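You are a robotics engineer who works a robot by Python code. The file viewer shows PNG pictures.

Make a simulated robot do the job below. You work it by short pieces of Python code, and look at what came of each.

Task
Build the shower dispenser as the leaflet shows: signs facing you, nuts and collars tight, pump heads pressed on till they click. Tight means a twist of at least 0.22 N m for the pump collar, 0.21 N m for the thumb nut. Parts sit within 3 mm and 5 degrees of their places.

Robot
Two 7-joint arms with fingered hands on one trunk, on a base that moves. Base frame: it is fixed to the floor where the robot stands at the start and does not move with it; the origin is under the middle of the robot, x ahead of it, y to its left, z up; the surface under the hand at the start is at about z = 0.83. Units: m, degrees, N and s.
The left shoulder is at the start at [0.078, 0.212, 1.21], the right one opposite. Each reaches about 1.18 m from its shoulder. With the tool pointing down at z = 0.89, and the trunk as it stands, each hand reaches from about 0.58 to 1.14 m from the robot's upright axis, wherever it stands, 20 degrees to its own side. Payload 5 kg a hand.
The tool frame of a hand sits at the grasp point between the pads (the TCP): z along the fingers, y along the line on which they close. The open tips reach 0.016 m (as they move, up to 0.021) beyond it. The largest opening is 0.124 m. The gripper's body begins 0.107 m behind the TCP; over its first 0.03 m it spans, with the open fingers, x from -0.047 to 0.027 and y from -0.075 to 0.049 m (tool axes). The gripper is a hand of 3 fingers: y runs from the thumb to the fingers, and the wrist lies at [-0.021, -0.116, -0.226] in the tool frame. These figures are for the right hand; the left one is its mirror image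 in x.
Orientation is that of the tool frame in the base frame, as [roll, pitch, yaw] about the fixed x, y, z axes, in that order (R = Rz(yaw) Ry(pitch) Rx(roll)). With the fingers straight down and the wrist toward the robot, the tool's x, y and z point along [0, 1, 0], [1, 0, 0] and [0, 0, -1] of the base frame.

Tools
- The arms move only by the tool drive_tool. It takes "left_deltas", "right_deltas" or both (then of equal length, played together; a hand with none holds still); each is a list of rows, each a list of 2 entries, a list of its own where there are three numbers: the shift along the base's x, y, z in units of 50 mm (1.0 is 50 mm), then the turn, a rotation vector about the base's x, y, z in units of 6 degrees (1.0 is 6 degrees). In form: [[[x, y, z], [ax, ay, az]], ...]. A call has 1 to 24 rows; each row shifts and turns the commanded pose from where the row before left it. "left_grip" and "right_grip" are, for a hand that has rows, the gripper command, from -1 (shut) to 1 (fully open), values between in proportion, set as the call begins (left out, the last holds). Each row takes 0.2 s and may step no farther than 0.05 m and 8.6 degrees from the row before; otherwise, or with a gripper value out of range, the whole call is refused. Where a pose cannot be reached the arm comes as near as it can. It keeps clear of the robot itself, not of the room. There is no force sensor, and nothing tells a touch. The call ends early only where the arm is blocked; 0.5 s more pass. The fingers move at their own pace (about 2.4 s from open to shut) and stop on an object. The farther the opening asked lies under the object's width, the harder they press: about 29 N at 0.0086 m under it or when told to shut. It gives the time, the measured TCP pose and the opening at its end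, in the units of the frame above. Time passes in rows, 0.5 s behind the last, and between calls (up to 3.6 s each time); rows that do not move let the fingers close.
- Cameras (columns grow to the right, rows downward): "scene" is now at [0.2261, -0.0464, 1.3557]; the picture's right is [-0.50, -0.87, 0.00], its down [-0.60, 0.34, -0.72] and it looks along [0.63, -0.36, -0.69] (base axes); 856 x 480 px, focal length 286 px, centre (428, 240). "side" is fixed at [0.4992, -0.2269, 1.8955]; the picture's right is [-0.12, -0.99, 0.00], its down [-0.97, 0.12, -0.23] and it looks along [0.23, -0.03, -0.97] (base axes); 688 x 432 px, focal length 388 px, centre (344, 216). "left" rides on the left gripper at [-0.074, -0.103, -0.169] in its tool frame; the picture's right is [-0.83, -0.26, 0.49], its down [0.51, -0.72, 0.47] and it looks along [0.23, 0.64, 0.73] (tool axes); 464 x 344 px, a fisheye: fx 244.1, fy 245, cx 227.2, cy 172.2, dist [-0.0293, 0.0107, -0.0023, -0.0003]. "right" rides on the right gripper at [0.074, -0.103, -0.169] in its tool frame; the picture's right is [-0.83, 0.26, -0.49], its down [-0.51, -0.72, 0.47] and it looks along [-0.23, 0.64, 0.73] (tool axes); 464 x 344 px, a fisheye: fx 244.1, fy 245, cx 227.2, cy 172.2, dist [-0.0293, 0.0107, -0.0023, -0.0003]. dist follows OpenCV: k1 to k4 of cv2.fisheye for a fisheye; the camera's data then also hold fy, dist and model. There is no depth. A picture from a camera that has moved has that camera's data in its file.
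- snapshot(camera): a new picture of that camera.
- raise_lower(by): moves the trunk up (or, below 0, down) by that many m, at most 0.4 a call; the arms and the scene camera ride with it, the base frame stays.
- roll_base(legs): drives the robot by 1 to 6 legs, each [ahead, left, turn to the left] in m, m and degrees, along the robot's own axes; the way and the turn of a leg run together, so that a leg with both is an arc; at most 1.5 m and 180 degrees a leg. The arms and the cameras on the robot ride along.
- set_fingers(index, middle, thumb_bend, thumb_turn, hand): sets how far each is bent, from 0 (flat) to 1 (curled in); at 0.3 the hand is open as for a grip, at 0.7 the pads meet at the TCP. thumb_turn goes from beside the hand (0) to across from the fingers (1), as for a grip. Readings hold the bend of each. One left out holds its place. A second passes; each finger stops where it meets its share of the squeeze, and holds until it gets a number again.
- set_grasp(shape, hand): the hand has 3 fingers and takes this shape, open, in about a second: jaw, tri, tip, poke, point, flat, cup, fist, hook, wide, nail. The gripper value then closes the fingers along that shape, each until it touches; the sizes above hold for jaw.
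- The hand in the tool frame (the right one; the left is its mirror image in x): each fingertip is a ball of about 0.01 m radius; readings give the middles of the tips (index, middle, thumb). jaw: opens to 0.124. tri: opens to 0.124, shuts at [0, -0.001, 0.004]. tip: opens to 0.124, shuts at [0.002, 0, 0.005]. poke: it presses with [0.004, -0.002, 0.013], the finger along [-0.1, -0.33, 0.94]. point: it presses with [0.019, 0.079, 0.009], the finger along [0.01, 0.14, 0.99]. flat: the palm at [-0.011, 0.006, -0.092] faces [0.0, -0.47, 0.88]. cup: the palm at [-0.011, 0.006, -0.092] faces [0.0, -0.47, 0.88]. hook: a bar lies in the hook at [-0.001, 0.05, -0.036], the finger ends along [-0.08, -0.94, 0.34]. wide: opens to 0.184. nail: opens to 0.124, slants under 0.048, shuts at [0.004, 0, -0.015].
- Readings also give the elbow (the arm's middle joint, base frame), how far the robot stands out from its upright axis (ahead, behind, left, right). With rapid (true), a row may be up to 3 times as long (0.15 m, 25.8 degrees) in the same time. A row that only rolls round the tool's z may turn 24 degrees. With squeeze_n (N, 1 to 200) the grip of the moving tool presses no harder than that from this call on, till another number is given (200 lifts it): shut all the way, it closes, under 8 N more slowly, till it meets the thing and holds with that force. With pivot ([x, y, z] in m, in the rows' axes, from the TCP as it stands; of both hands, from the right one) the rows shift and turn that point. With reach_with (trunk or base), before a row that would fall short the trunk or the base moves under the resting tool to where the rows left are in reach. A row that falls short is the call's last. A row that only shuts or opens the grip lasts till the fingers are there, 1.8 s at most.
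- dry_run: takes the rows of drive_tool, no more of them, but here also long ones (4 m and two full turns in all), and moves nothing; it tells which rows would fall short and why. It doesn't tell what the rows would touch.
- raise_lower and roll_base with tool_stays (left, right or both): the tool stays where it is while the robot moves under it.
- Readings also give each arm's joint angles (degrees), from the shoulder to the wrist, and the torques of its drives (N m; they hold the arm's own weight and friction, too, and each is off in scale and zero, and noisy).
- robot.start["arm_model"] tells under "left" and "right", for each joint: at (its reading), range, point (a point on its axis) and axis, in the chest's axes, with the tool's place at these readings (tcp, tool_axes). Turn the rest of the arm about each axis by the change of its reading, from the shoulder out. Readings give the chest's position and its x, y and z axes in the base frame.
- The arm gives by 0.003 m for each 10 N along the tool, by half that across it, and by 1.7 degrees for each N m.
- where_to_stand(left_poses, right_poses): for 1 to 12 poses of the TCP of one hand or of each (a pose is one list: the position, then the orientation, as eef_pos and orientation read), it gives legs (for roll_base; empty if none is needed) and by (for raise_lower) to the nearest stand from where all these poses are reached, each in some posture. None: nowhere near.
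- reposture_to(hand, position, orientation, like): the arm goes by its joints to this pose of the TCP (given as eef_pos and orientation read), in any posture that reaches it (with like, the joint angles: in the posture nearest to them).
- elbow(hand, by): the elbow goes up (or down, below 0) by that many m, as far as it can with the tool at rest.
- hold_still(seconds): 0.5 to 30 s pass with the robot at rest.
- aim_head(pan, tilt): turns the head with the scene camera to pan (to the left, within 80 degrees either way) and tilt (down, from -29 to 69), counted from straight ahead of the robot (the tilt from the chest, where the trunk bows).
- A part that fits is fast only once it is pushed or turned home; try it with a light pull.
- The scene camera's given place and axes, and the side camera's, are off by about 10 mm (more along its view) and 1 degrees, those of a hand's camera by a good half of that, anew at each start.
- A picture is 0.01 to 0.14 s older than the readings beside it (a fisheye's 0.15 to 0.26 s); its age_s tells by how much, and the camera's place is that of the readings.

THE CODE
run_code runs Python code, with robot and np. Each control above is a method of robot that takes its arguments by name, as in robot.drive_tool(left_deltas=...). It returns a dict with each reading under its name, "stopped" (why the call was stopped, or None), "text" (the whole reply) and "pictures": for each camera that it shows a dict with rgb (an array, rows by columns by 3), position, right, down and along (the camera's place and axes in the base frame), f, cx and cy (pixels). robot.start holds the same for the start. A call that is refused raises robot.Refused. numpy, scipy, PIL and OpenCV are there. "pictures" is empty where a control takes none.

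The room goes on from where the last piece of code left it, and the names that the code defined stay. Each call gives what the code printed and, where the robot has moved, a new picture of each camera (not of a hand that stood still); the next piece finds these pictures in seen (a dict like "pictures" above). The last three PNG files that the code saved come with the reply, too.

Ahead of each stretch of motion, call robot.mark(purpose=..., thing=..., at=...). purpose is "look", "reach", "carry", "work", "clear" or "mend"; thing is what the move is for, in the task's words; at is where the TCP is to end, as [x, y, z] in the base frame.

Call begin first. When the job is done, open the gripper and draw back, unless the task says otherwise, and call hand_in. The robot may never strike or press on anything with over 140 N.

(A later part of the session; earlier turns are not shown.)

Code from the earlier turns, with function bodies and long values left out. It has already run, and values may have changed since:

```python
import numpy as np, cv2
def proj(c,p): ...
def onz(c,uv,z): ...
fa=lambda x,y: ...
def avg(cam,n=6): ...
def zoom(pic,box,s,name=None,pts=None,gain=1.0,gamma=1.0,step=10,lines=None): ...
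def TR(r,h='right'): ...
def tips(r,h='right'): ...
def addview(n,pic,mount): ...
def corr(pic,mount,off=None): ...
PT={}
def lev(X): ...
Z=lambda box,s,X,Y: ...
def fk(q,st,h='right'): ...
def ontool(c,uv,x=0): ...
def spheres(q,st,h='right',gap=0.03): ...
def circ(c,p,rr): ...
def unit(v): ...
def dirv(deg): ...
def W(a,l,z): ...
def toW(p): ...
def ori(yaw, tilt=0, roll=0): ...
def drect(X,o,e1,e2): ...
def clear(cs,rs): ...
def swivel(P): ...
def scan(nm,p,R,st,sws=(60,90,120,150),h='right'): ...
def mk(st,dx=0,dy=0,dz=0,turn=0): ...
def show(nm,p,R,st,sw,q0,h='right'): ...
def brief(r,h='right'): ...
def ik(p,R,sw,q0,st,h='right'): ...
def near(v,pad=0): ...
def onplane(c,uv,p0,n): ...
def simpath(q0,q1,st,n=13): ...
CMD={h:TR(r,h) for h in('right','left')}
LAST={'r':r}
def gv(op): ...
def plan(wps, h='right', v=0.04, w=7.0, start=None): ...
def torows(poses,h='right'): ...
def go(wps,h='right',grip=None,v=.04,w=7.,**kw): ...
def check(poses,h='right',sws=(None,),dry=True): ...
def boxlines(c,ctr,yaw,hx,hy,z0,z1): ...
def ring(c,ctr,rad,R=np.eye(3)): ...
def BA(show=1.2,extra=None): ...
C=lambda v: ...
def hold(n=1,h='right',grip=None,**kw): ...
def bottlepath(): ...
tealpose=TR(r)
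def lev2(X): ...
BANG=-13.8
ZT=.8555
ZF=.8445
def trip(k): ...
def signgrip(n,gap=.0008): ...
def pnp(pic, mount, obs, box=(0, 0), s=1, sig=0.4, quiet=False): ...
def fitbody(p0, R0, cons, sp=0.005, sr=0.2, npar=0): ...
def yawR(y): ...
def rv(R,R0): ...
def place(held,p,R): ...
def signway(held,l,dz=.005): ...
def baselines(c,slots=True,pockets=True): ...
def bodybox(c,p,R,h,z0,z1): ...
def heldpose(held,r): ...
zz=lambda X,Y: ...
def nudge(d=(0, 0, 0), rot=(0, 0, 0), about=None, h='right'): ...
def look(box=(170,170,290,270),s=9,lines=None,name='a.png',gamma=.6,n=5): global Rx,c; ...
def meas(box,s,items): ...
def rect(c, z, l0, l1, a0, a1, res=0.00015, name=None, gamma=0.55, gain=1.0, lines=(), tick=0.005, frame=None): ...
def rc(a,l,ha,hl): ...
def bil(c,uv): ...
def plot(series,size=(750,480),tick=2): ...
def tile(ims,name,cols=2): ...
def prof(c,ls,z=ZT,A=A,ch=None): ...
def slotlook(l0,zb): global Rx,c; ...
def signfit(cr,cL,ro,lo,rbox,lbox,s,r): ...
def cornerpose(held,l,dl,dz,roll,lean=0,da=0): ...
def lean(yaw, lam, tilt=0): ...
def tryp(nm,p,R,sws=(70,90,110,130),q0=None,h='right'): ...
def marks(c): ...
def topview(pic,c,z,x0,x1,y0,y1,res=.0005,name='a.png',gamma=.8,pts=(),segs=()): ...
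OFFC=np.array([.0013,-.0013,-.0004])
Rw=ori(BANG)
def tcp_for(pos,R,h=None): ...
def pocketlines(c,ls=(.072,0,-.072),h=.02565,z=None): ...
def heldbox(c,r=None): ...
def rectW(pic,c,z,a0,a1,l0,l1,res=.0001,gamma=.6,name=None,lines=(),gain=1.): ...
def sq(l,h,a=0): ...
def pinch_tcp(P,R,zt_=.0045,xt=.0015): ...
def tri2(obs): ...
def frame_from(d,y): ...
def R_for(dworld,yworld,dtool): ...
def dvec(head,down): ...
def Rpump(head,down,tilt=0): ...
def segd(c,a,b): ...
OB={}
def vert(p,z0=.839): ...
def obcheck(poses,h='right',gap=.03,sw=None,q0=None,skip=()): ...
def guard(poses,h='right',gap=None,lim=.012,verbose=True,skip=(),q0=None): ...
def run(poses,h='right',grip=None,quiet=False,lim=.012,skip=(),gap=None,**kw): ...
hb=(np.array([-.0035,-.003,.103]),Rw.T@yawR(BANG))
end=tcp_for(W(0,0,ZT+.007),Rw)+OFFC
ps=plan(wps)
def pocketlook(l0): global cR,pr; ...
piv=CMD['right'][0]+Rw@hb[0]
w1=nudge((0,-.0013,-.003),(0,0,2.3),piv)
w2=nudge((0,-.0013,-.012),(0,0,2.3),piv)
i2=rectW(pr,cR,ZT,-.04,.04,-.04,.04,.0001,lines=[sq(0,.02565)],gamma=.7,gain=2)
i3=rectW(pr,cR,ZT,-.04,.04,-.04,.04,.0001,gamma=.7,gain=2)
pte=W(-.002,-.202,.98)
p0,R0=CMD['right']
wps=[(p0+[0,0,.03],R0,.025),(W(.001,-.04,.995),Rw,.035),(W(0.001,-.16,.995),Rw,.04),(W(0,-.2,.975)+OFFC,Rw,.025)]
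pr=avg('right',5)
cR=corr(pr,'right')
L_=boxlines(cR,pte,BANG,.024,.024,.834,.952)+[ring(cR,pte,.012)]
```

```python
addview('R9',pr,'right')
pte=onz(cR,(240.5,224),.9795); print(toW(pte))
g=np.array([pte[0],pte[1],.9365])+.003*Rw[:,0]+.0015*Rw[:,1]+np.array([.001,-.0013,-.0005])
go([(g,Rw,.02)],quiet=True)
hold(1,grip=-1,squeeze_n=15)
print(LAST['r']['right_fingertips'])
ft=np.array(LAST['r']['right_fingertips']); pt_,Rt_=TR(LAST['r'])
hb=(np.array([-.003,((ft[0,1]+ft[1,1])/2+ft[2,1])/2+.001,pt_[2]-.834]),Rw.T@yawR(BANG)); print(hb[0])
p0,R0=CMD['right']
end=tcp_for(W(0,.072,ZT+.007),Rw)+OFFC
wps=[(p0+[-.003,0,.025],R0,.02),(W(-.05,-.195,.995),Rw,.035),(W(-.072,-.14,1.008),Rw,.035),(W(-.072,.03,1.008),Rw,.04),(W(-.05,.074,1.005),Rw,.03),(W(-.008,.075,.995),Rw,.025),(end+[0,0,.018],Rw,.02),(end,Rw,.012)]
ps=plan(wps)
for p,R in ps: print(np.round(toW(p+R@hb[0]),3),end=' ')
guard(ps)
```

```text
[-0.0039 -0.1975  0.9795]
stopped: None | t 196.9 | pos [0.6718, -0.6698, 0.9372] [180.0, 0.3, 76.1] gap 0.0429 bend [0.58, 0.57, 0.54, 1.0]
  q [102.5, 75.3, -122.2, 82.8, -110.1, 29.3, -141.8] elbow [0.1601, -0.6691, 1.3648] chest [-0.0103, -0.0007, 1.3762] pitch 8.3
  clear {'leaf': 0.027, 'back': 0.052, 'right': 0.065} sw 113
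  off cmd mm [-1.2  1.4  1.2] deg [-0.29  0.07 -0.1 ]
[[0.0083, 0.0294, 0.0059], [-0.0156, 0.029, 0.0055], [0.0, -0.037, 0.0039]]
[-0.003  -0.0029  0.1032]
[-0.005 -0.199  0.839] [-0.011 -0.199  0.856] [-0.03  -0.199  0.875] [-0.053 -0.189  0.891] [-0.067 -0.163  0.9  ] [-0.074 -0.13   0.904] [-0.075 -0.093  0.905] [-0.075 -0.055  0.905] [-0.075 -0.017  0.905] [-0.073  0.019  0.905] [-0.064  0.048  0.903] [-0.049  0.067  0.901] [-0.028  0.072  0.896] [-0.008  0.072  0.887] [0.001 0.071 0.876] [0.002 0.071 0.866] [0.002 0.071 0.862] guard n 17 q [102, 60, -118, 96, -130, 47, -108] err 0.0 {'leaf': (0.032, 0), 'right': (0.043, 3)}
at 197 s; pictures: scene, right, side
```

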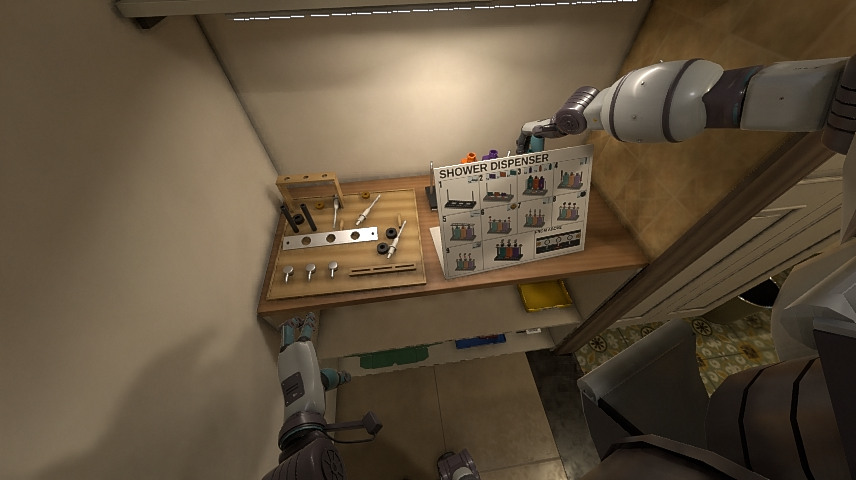

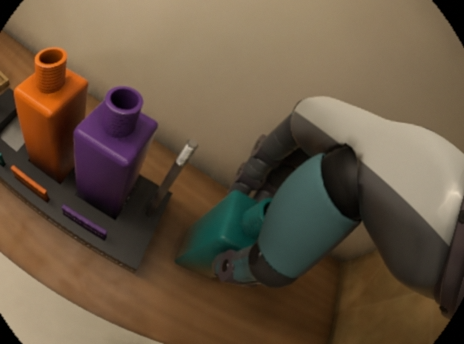

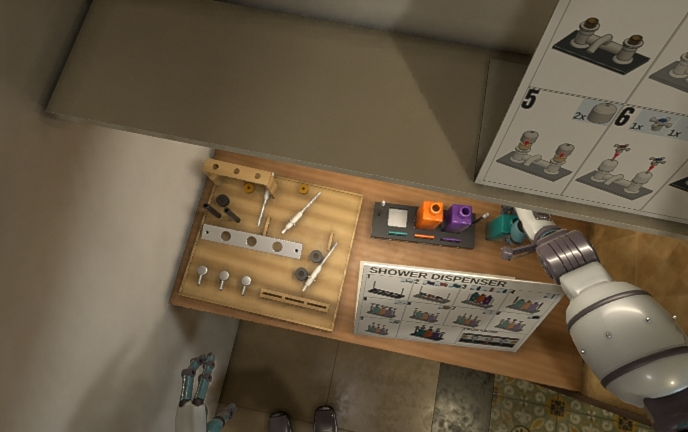

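```python
robot.mark(purpose='carry',thing='teal bottle',at=list(tcp_for(W(0,.072,ZF),Rw)))
run(ps)
pocketlook(.072)
```

```text
guard n 17 q [102, 60, -118, 96, -130, 47, -108] err 0.0 {'leaf': (0.032, 0), 'right': (0.043, 3)}
stopped: None | t 200.8 | pos [0.7417, -0.41, 0.9655] [-179.7, 0.2, 75.9] gap 0.042 bend [0.58, 0.58, 0.57, 1.0]
  q [101.9, 60.0, -116.8, 96.2, -129.5, 47.6, -108.0] elbow [0.2776, -0.609, 1.3727] chest [-0.0089, -0.0, 1.3757] pitch 8.6
  clear {'leaf': 0.053, 'shelf': 0.087, 'back': 0.067} sw 108
  off cmd mm [-1.   0.7  0.2] deg [-0.12  0.34 -0.3 ]
bottom z 0.8623
at 201 s; pictures: scene, right, side, a.png, b.png
```

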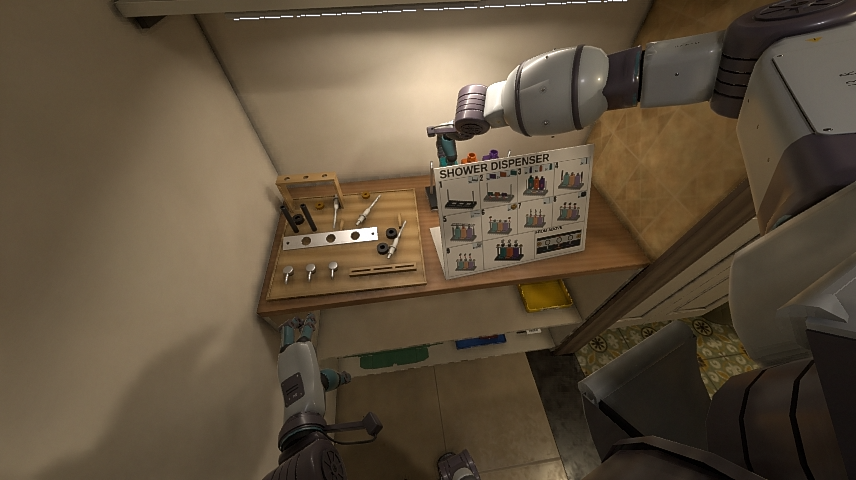

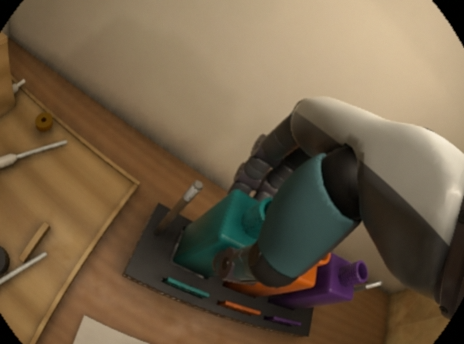

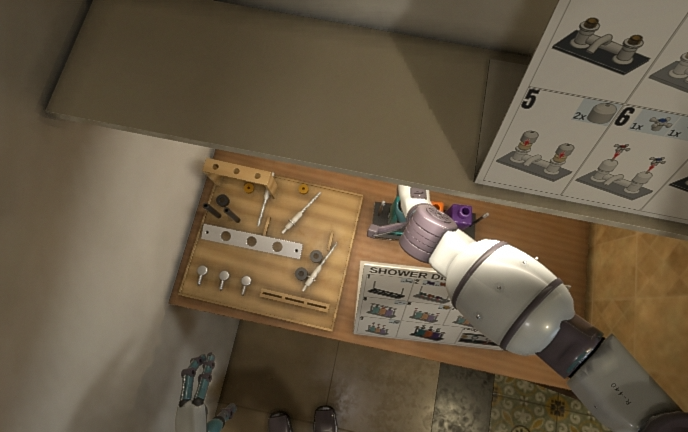

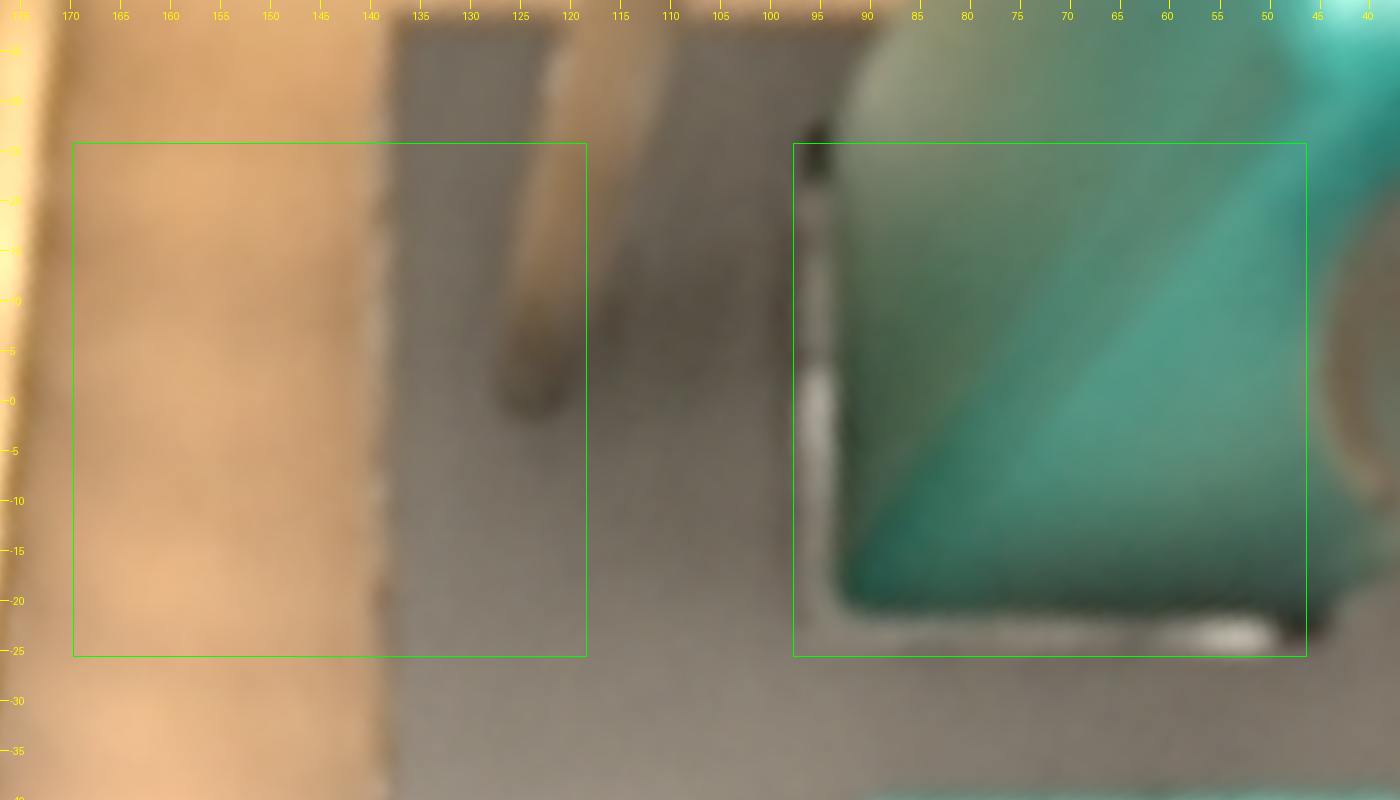

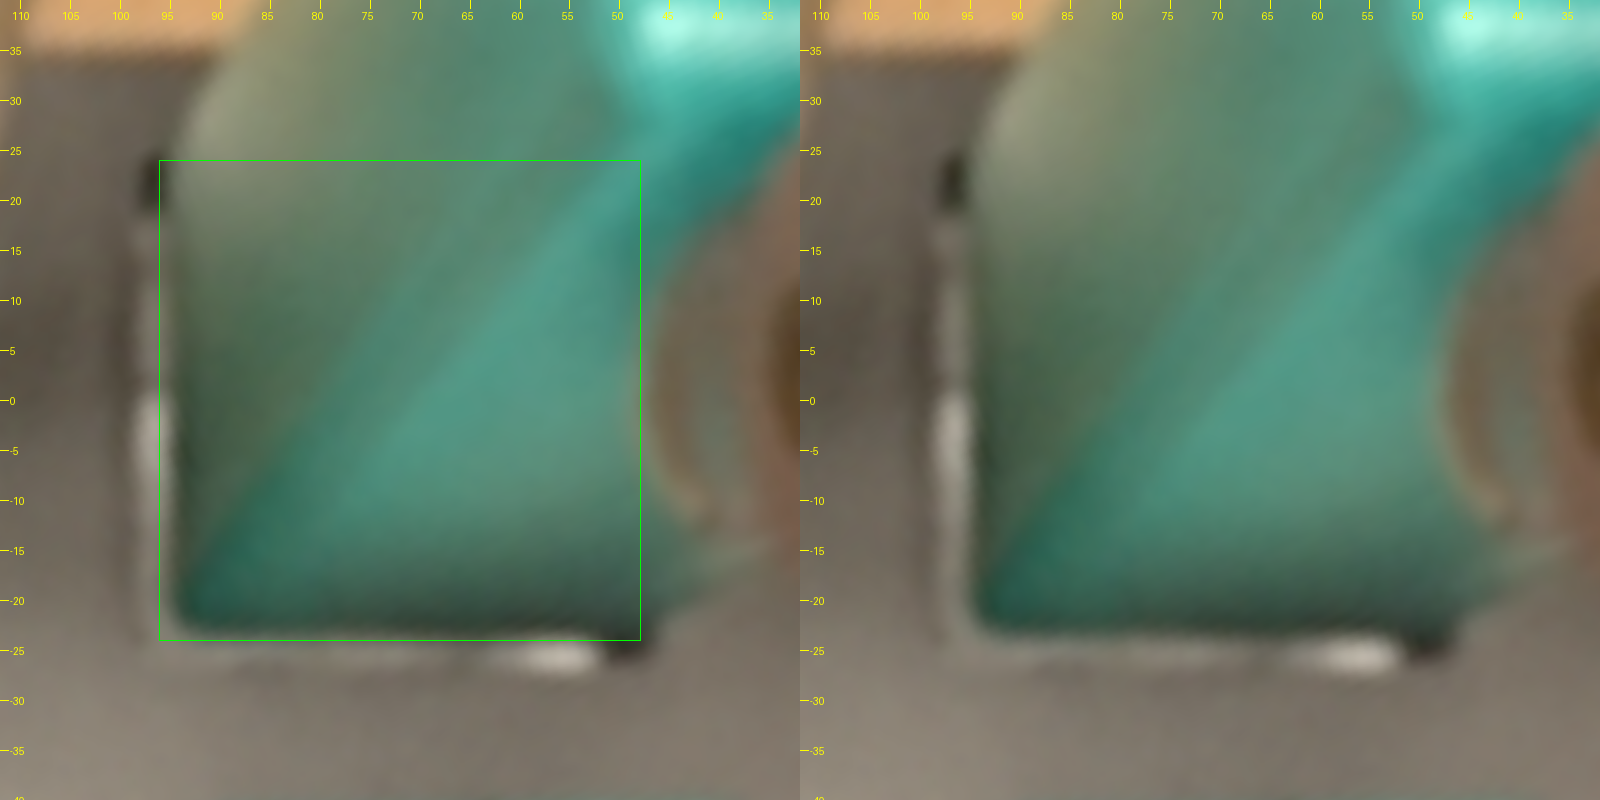

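```python
w1=nudge((.0005,-.0002,-.004)); w2=nudge((.0005,-.0002,-.0175))
go([(*w1,.003),(*w2,.0035)],quiet=True); brief(LAST['r']); print(TR(LAST['r'])[0]-CMD['right'][0],LAST['r']['right_joint torques'])
pr=avg('right',6); cR=corr(pr,'right')
zoom(pr,(110,150,340,340),5,'a.png',lines=pocketlines(cR),gamma=.6)
```

```text
stopped: None | t 202.5 | pos [0.7421, -0.4084, 0.9503] [-179.7, 0.1, 76.0] gap 0.0422 bend [0.58, 0.58, 0.57, 1.0]
  q [100.2, 59.3, -116.7, 95.1, -130.7, 46.5, -107.2] elbow [0.282, -0.6094, 1.3648] chest [-0.0099, 0.0007, 1.3766] pitch 8.5
  clear {'leaf': 0.04, 'shelf': 0.095, 'back': 0.067} sw 109
[-0.001   0.0026  0.0025] [33.1, -0.68, 10.57, -2.47, -0.16, 0.41, 0.22]
at 203 s; pictures: scene, right, side, a.png
```

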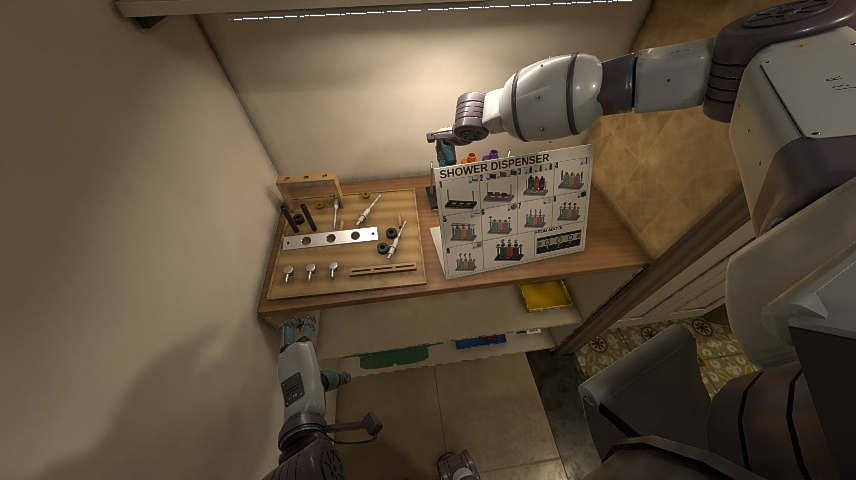

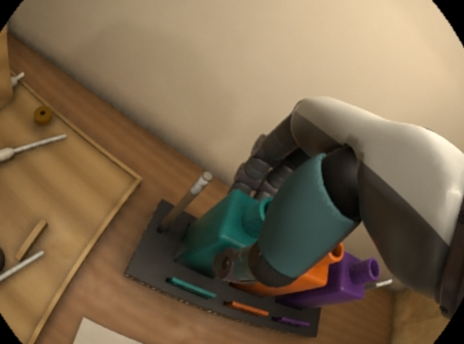

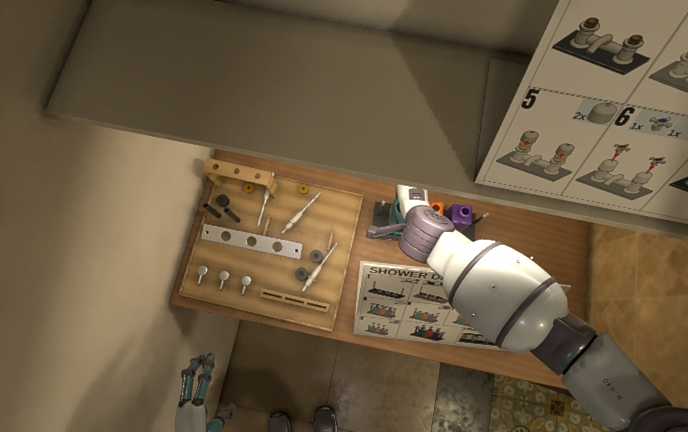

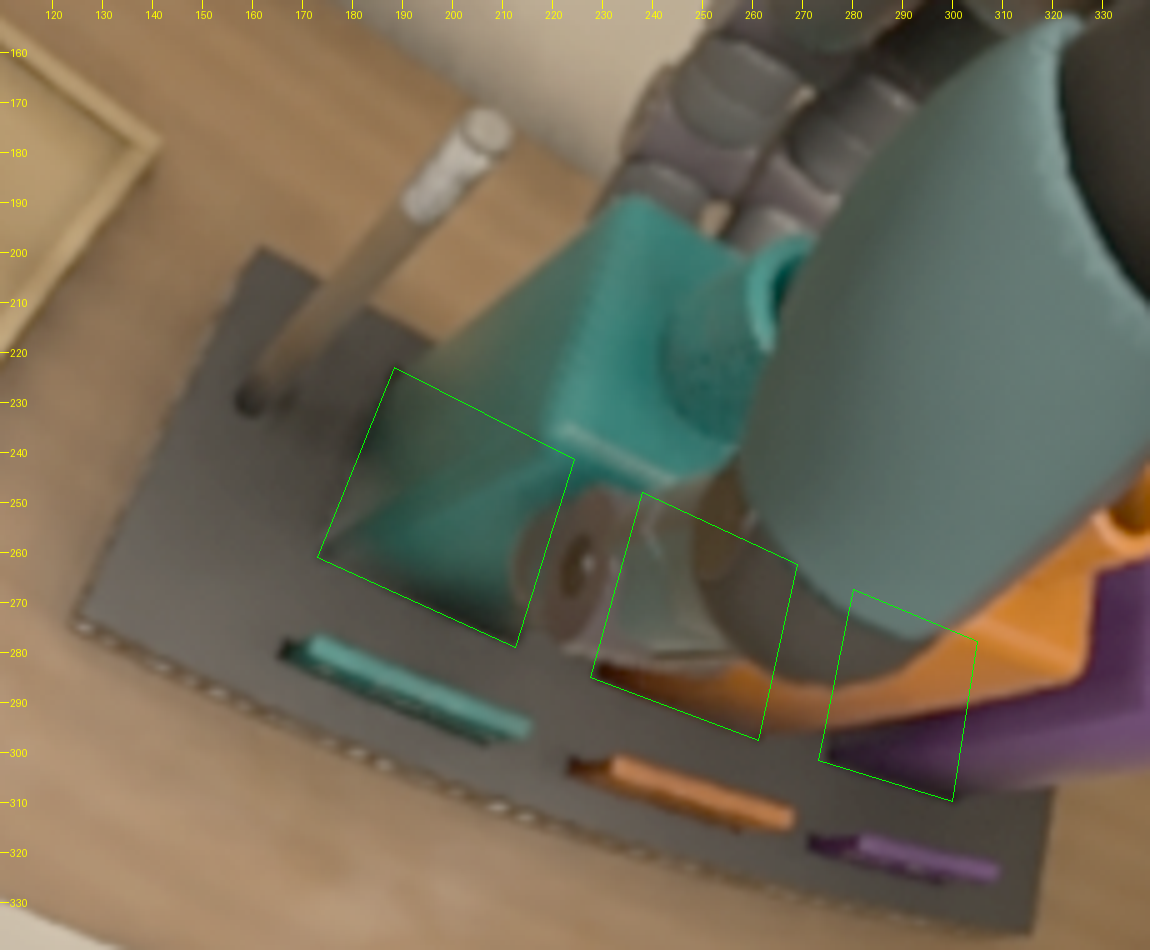

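```python
robot.mark(purpose='clear',thing='teal bottle',at=list(W(0,.1,1.0)))
hold(1,grip=gv(.075),quiet=True)
OB['teal']=(*vert(W(0,.072,.94)),.024); OB['tealN']=(*vert(W(0,.072,.98)),.013)
s2=PT['sp2top']
Rs_=ori(-5,6)
robot.mark(purpose='reach',thing='spacer tube',at=[s2[0],s2[1],.93])
p0,R0=CMD['right']
wps=[(p0+[0,0,.035],R0,.025),(W(-.005,.12,1.005),Rw,.04),(W(-.03,.3,1.01),ori(-10,3),.048),(np.array([s2[0]-.012,s2[1]-.01,.995]),Rs_,.04)]
run(plan(wps),lim=.01)
r=robot.set_grasp(shape='tip',hand='right'); LAST['r']=r
pr=avg('right',6); cR=corr(pr,'right')
L_=[ring(cR,PT[k],.006) for k in ('sp1top','sp2top')]+[ring(cR,[*PT[k][:2],.839],.006) for k in ('sp1top','sp2top')]
zoom(pr,(120,170,260,290),9,'a.png',lines=L_,gamma=.55)
zoom(pr,(120,170,260,290),9,'b.png',gamma=.55)
```

```text
guard n 13 q [98, 23, -110, 94, -138, 66, -86] err 0.0 {'tealN': (0.023, 0)}
stopped: None | t 207.2 | pos [0.7739, 0.0179, 0.9962] [174.0, 0.6, 84.7] gap 0.0756 bend [0.46, 0.46, 0.46, 0.99]
  q [99.3, 22.9, -110.7, 93.7, -137.3, 66.1, -85.7] elbow [0.4663, -0.3665, 1.3634] chest [-0.0091, -0.0003, 1.3739] pitch 8.8
  clear {'left': 0.07} sw 105
  off cmd mm [-1.2 -0.1  1.2] deg [-0.6   0.05 -0.3 ]
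at 212 s; pictures: scene, right, side, a.png, b.png
```

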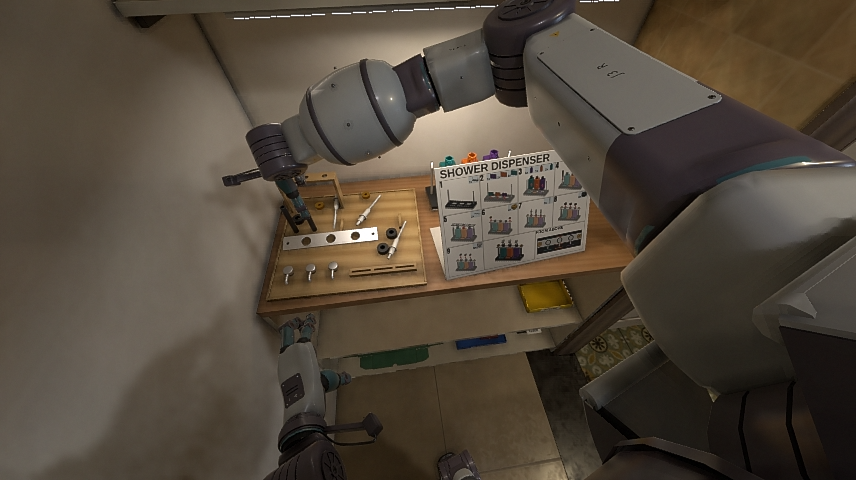

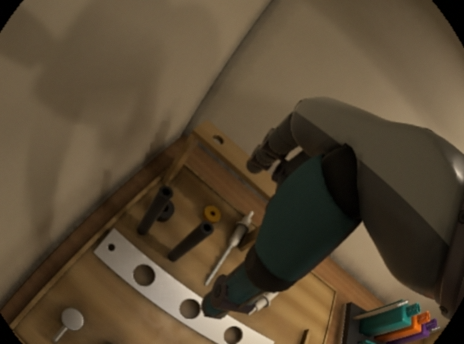

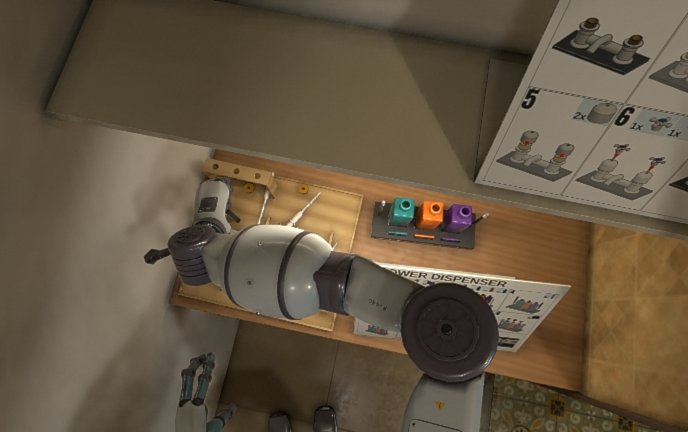

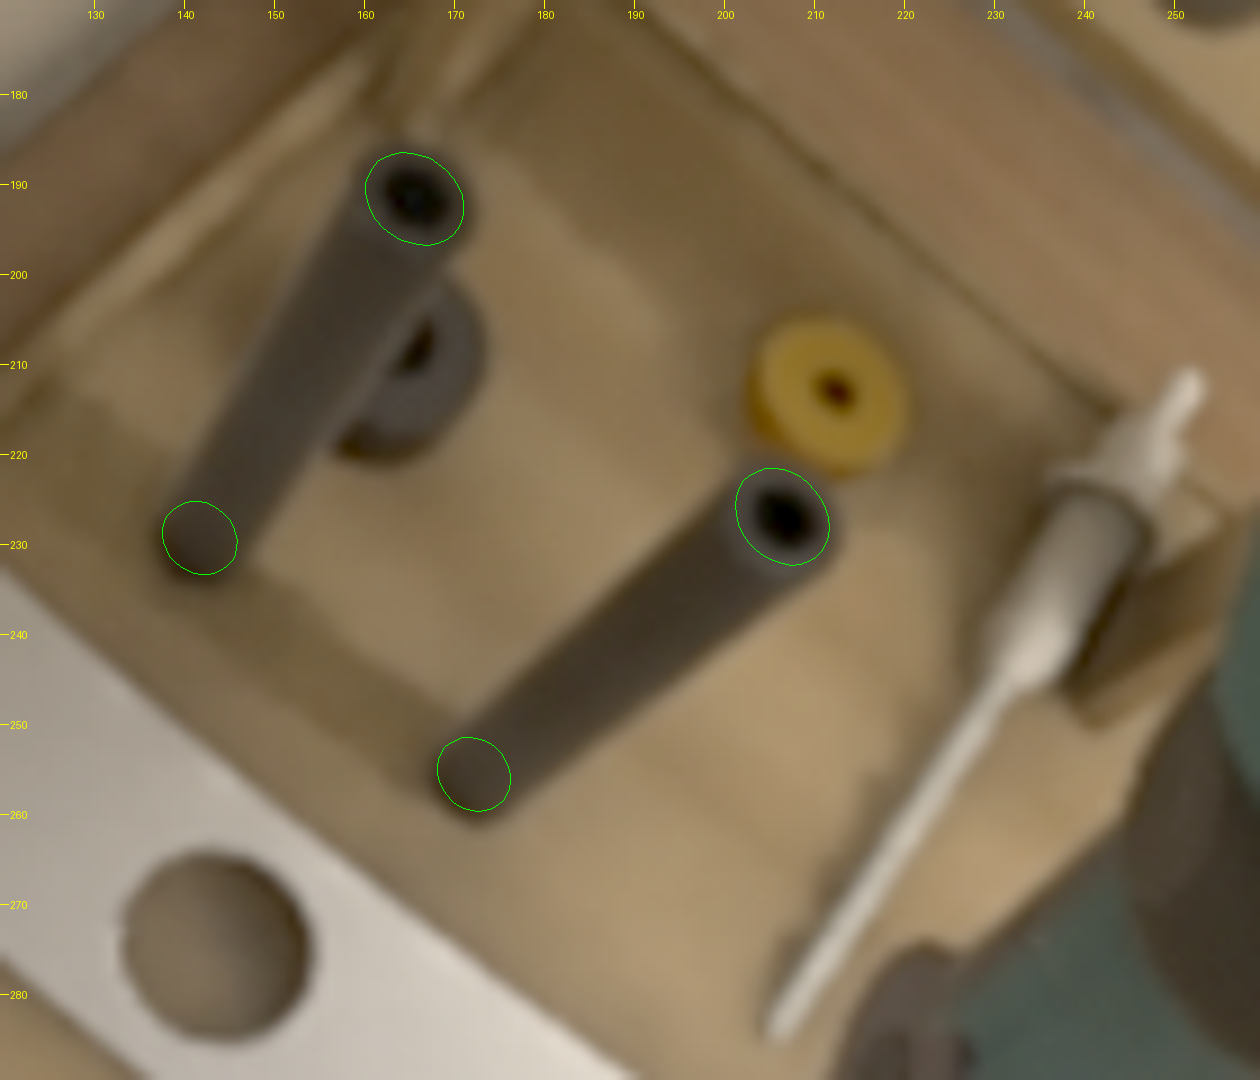

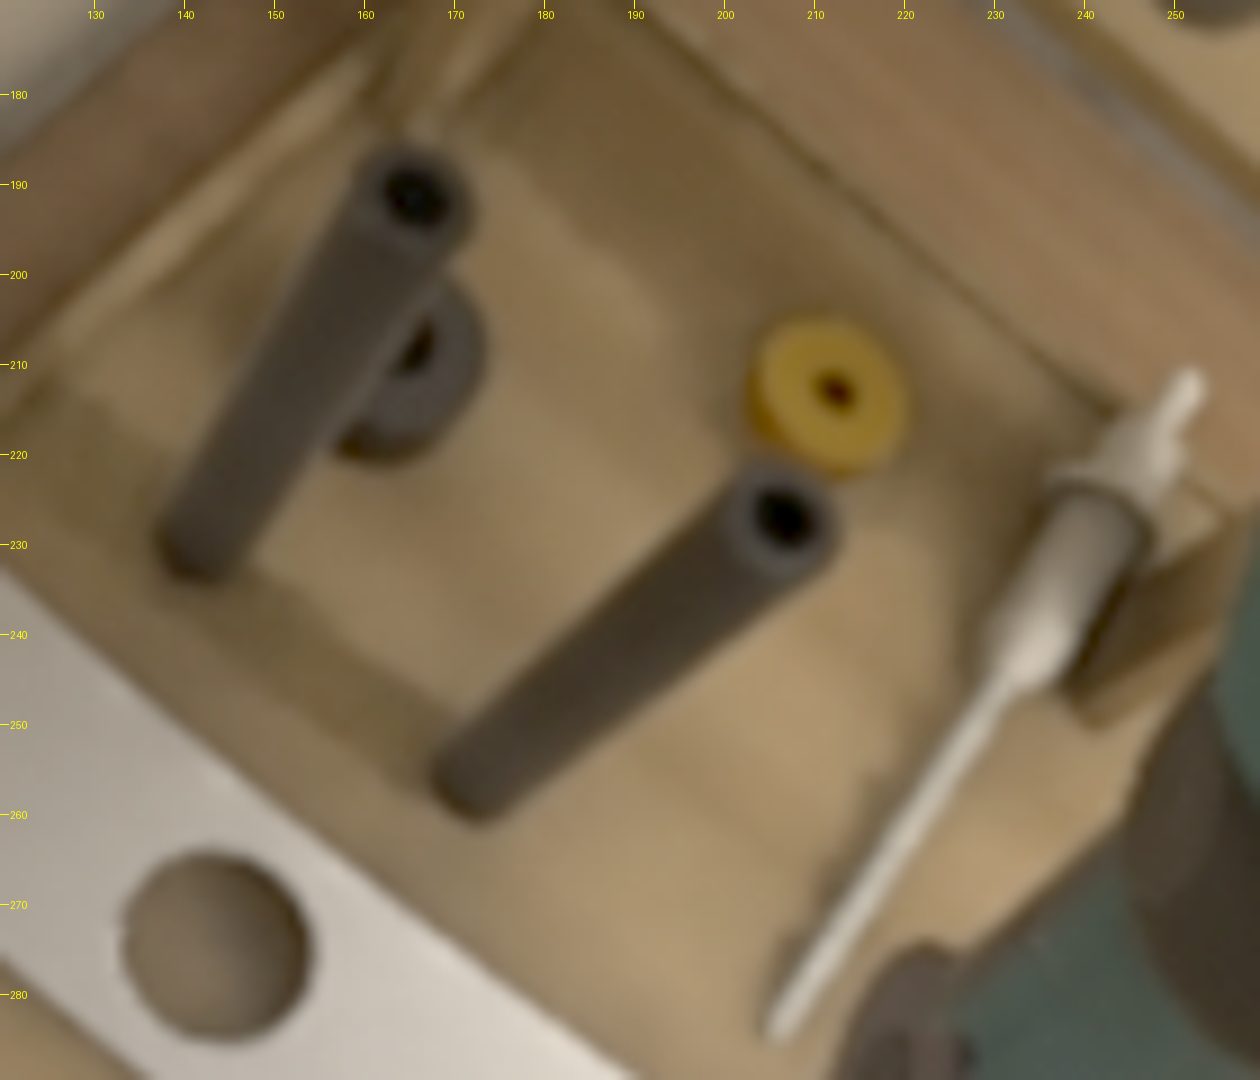

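```python
addview('R10',pr,'right')
s2=onz(cR,(206.6,227.2),.9454); s1=onz(cR,(165.6,191.6),.9454); print(s1,s2)
Pp=np.array([s2[0],s2[1],.9275])
g=pinch_tcp(Pp,Rs_)+np.array([.001,-.0006,-.001])
OB.pop('sp2')
ps=plan([(g+[-.003,-.002,.035],Rs_,.006),(g,Rs_,.009)])
run(ps,grip=gv(.034),gap=.05,lim=.005)
tp_=tips(LAST['r']); print(np.round(tp_,4),(tp_[0]+tp_[2])/2,Pp)
pr=avg('right',6); cR=corr(pr,'right')
print('top seen', 'model px',proj(cR,s2))
zoom(pr,(170,170,290,290),9,'a.png',lines=[ring(cR,s2,.0075),ring(cR,[*s2[:2],.839],.0075)],pts=[proj(cR,x) for x in tp_],gamma=.5)
```

```text
[0.8054 0.08   0.9454] [0.7868 0.0278 0.9454]
guard n 11 q [94, 20, -112, 88, -141, 62, -84] err 0.0 {}
stopped: None | t 216.3 | pos [0.7845, 0.0268, 0.9324] [174.1, 0.3, 84.8] gap 0.0329 bend [0.58, 0.93, 0.59, 1.0]
  q [94.5, 20.1, -112.0, 87.9, -141.2, 62.9, -84.3] elbow [0.4657, -0.3461, 1.3252] chest [-0.009, -0.0001, 1.3739] pitch 8.8
  clear {'left': 0.058} sw 105
  off cmd mm [-2.7  1.   1.4] deg [-0.29  0.13 -0.2 ]
[[0.8124 0.0253 0.9306]
 [0.7736 0.0146 0.9886]
 [0.7577 0.0288 0.9269]] [0.7851 0.027  0.9287] [0.7868 0.0278 0.9275]
top seen model px [248.2464 213.1773]
at 216 s; pictures: scene, right, side, a.png
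```

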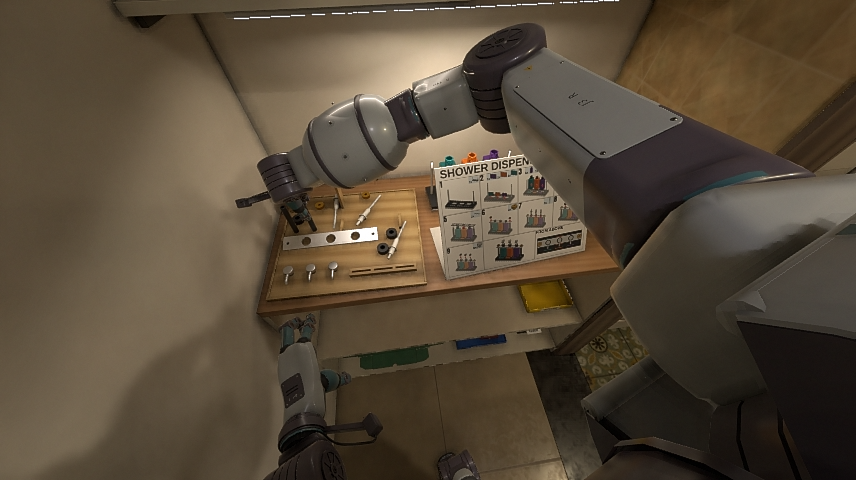

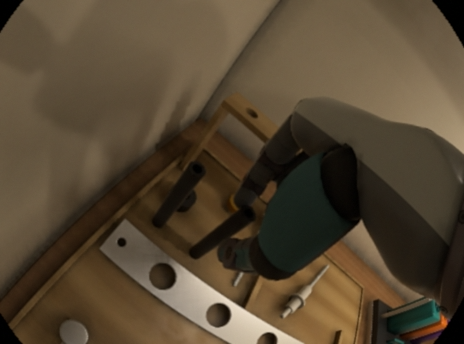

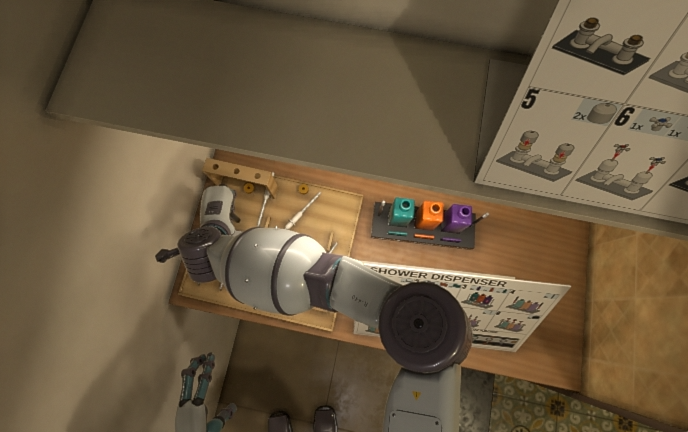

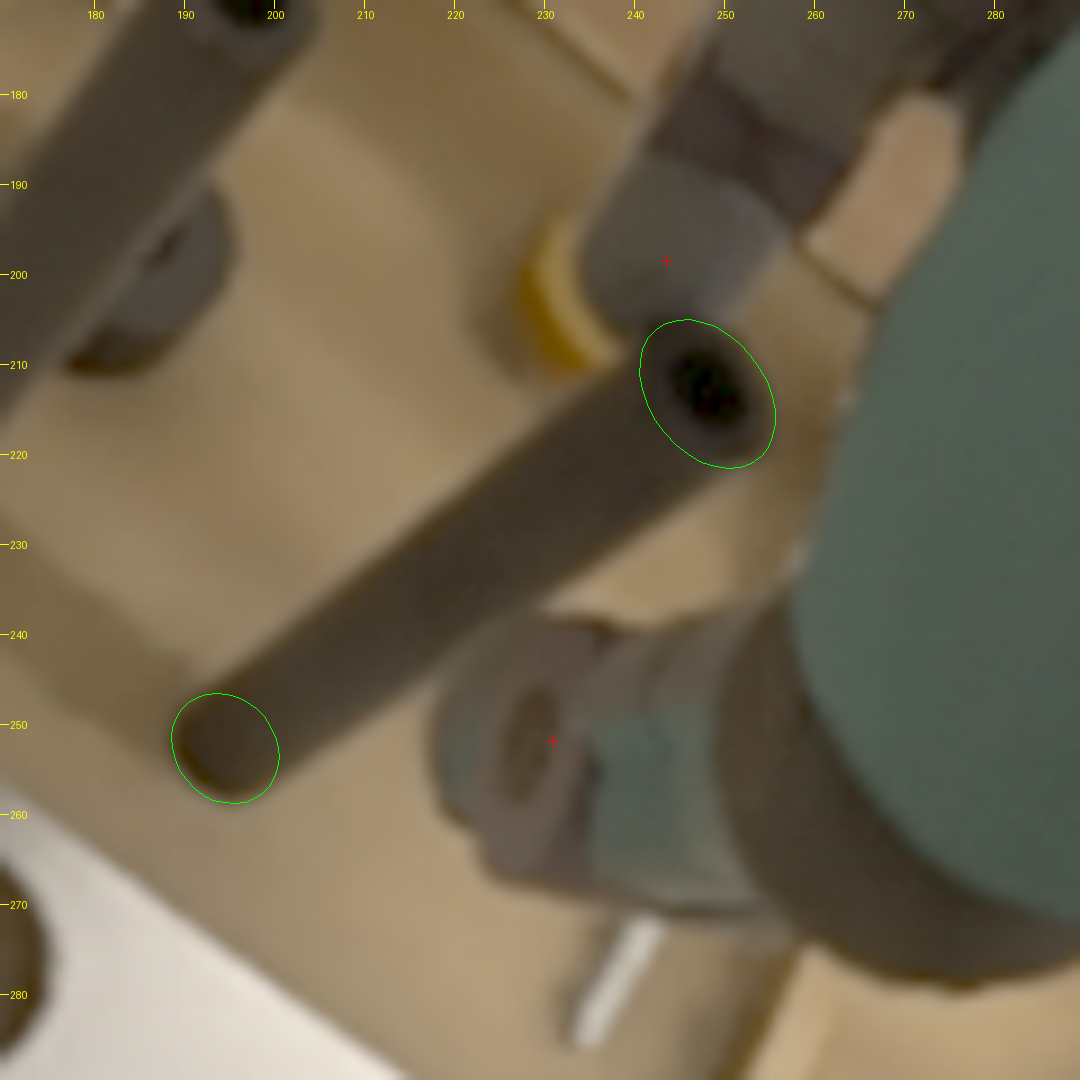

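```python
hold(1,grip=-1,squeeze_n=12)
print(LAST['r']['right_fingertips'])
pr0=avg('right',5); c0_=corr(pr0,'right')
i1=zoom(pr0,(180,190,270,270),8,None,lines=[ring(c0_,s2,.0075),ring(c0_,[*s2[:2],.839],.0075)],gamma=.5)
robot.mark(purpose='carry',thing='spacer tube',at=list(W(0,-.125,.96)))
p0,R0=CMD['right']
go([(p0+[0,0,.05],R0,.015)],gap=.015)
pr=avg('right',6); cR=corr(pr,'right'); pl=avg('left',6); cL=corr(pl,'left'); pc=avg('scene',6); cC=corr(pc,'scene')
i2=zoom(pr,(180,190,270,270),8,None,gamma=.5)
tile([i1,i2],'a.png')
dz=np.array([0,0,.05])
i3=zoom(pl,(225,70,295,150),9,None,gamma=.6,pts=[proj(cL,s2+dz),proj(cL,np.array([*s2[:2],.839])+dz)])
i4=zoom(pc,(270,170,340,250),9,None,gamma=.6,pts=[proj(cC,s2+dz),proj(cC,np.array([*s2[:2],.839])+dz)])
tile([i3,i4],'b.png')
```

```text
stopped: None | t 218.2 | pos [0.7845, 0.0267, 0.9325] [174.0, 0.3, 84.8] gap 0.0097 bend [0.67, 0.97, 0.66, 1.0]
  q [94.5, 20.1, -112.0, 87.9, -141.2, 62.9, -84.3] elbow [0.4657, -0.3461, 1.3252] chest [-0.009, -0.0001, 1.3739] pitch 8.8
  clear {'left': 0.058} sw 105
  off cmd mm [-2.7  0.9  1.5] deg [-0.3   0.03 -0.2 ]
[[0.0034, 0.0126, 0.0051], [-0.0133, -0.0054, -0.0652], [0.0002, -0.0173, 0.0031]]
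guard n 5 q [98, 22, -111, 91, -138, 64, -86] err 0.0 {}
stopped: None | t 219.7 | pos [0.7862, 0.0269, 0.9818] [174.3, 0.1, 84.8] gap 0.0096 bend [0.67, 1.0, 0.66, 1.0]
  q [97.8, 21.4, -110.4, 90.5, -137.4, 64.8, -86.4] elbow [0.4685, -0.3555, 1.3525] chest [-0.009, -0.0002, 1.3739] pitch 8.8
  clear {'left': 0.059} sw 105
  off cmd mm [-1.   1.1  0.8] deg [-0.07  0.31 -0.2 ]
at 220 s; pictures: scene, right, side, a.png, b.png
```

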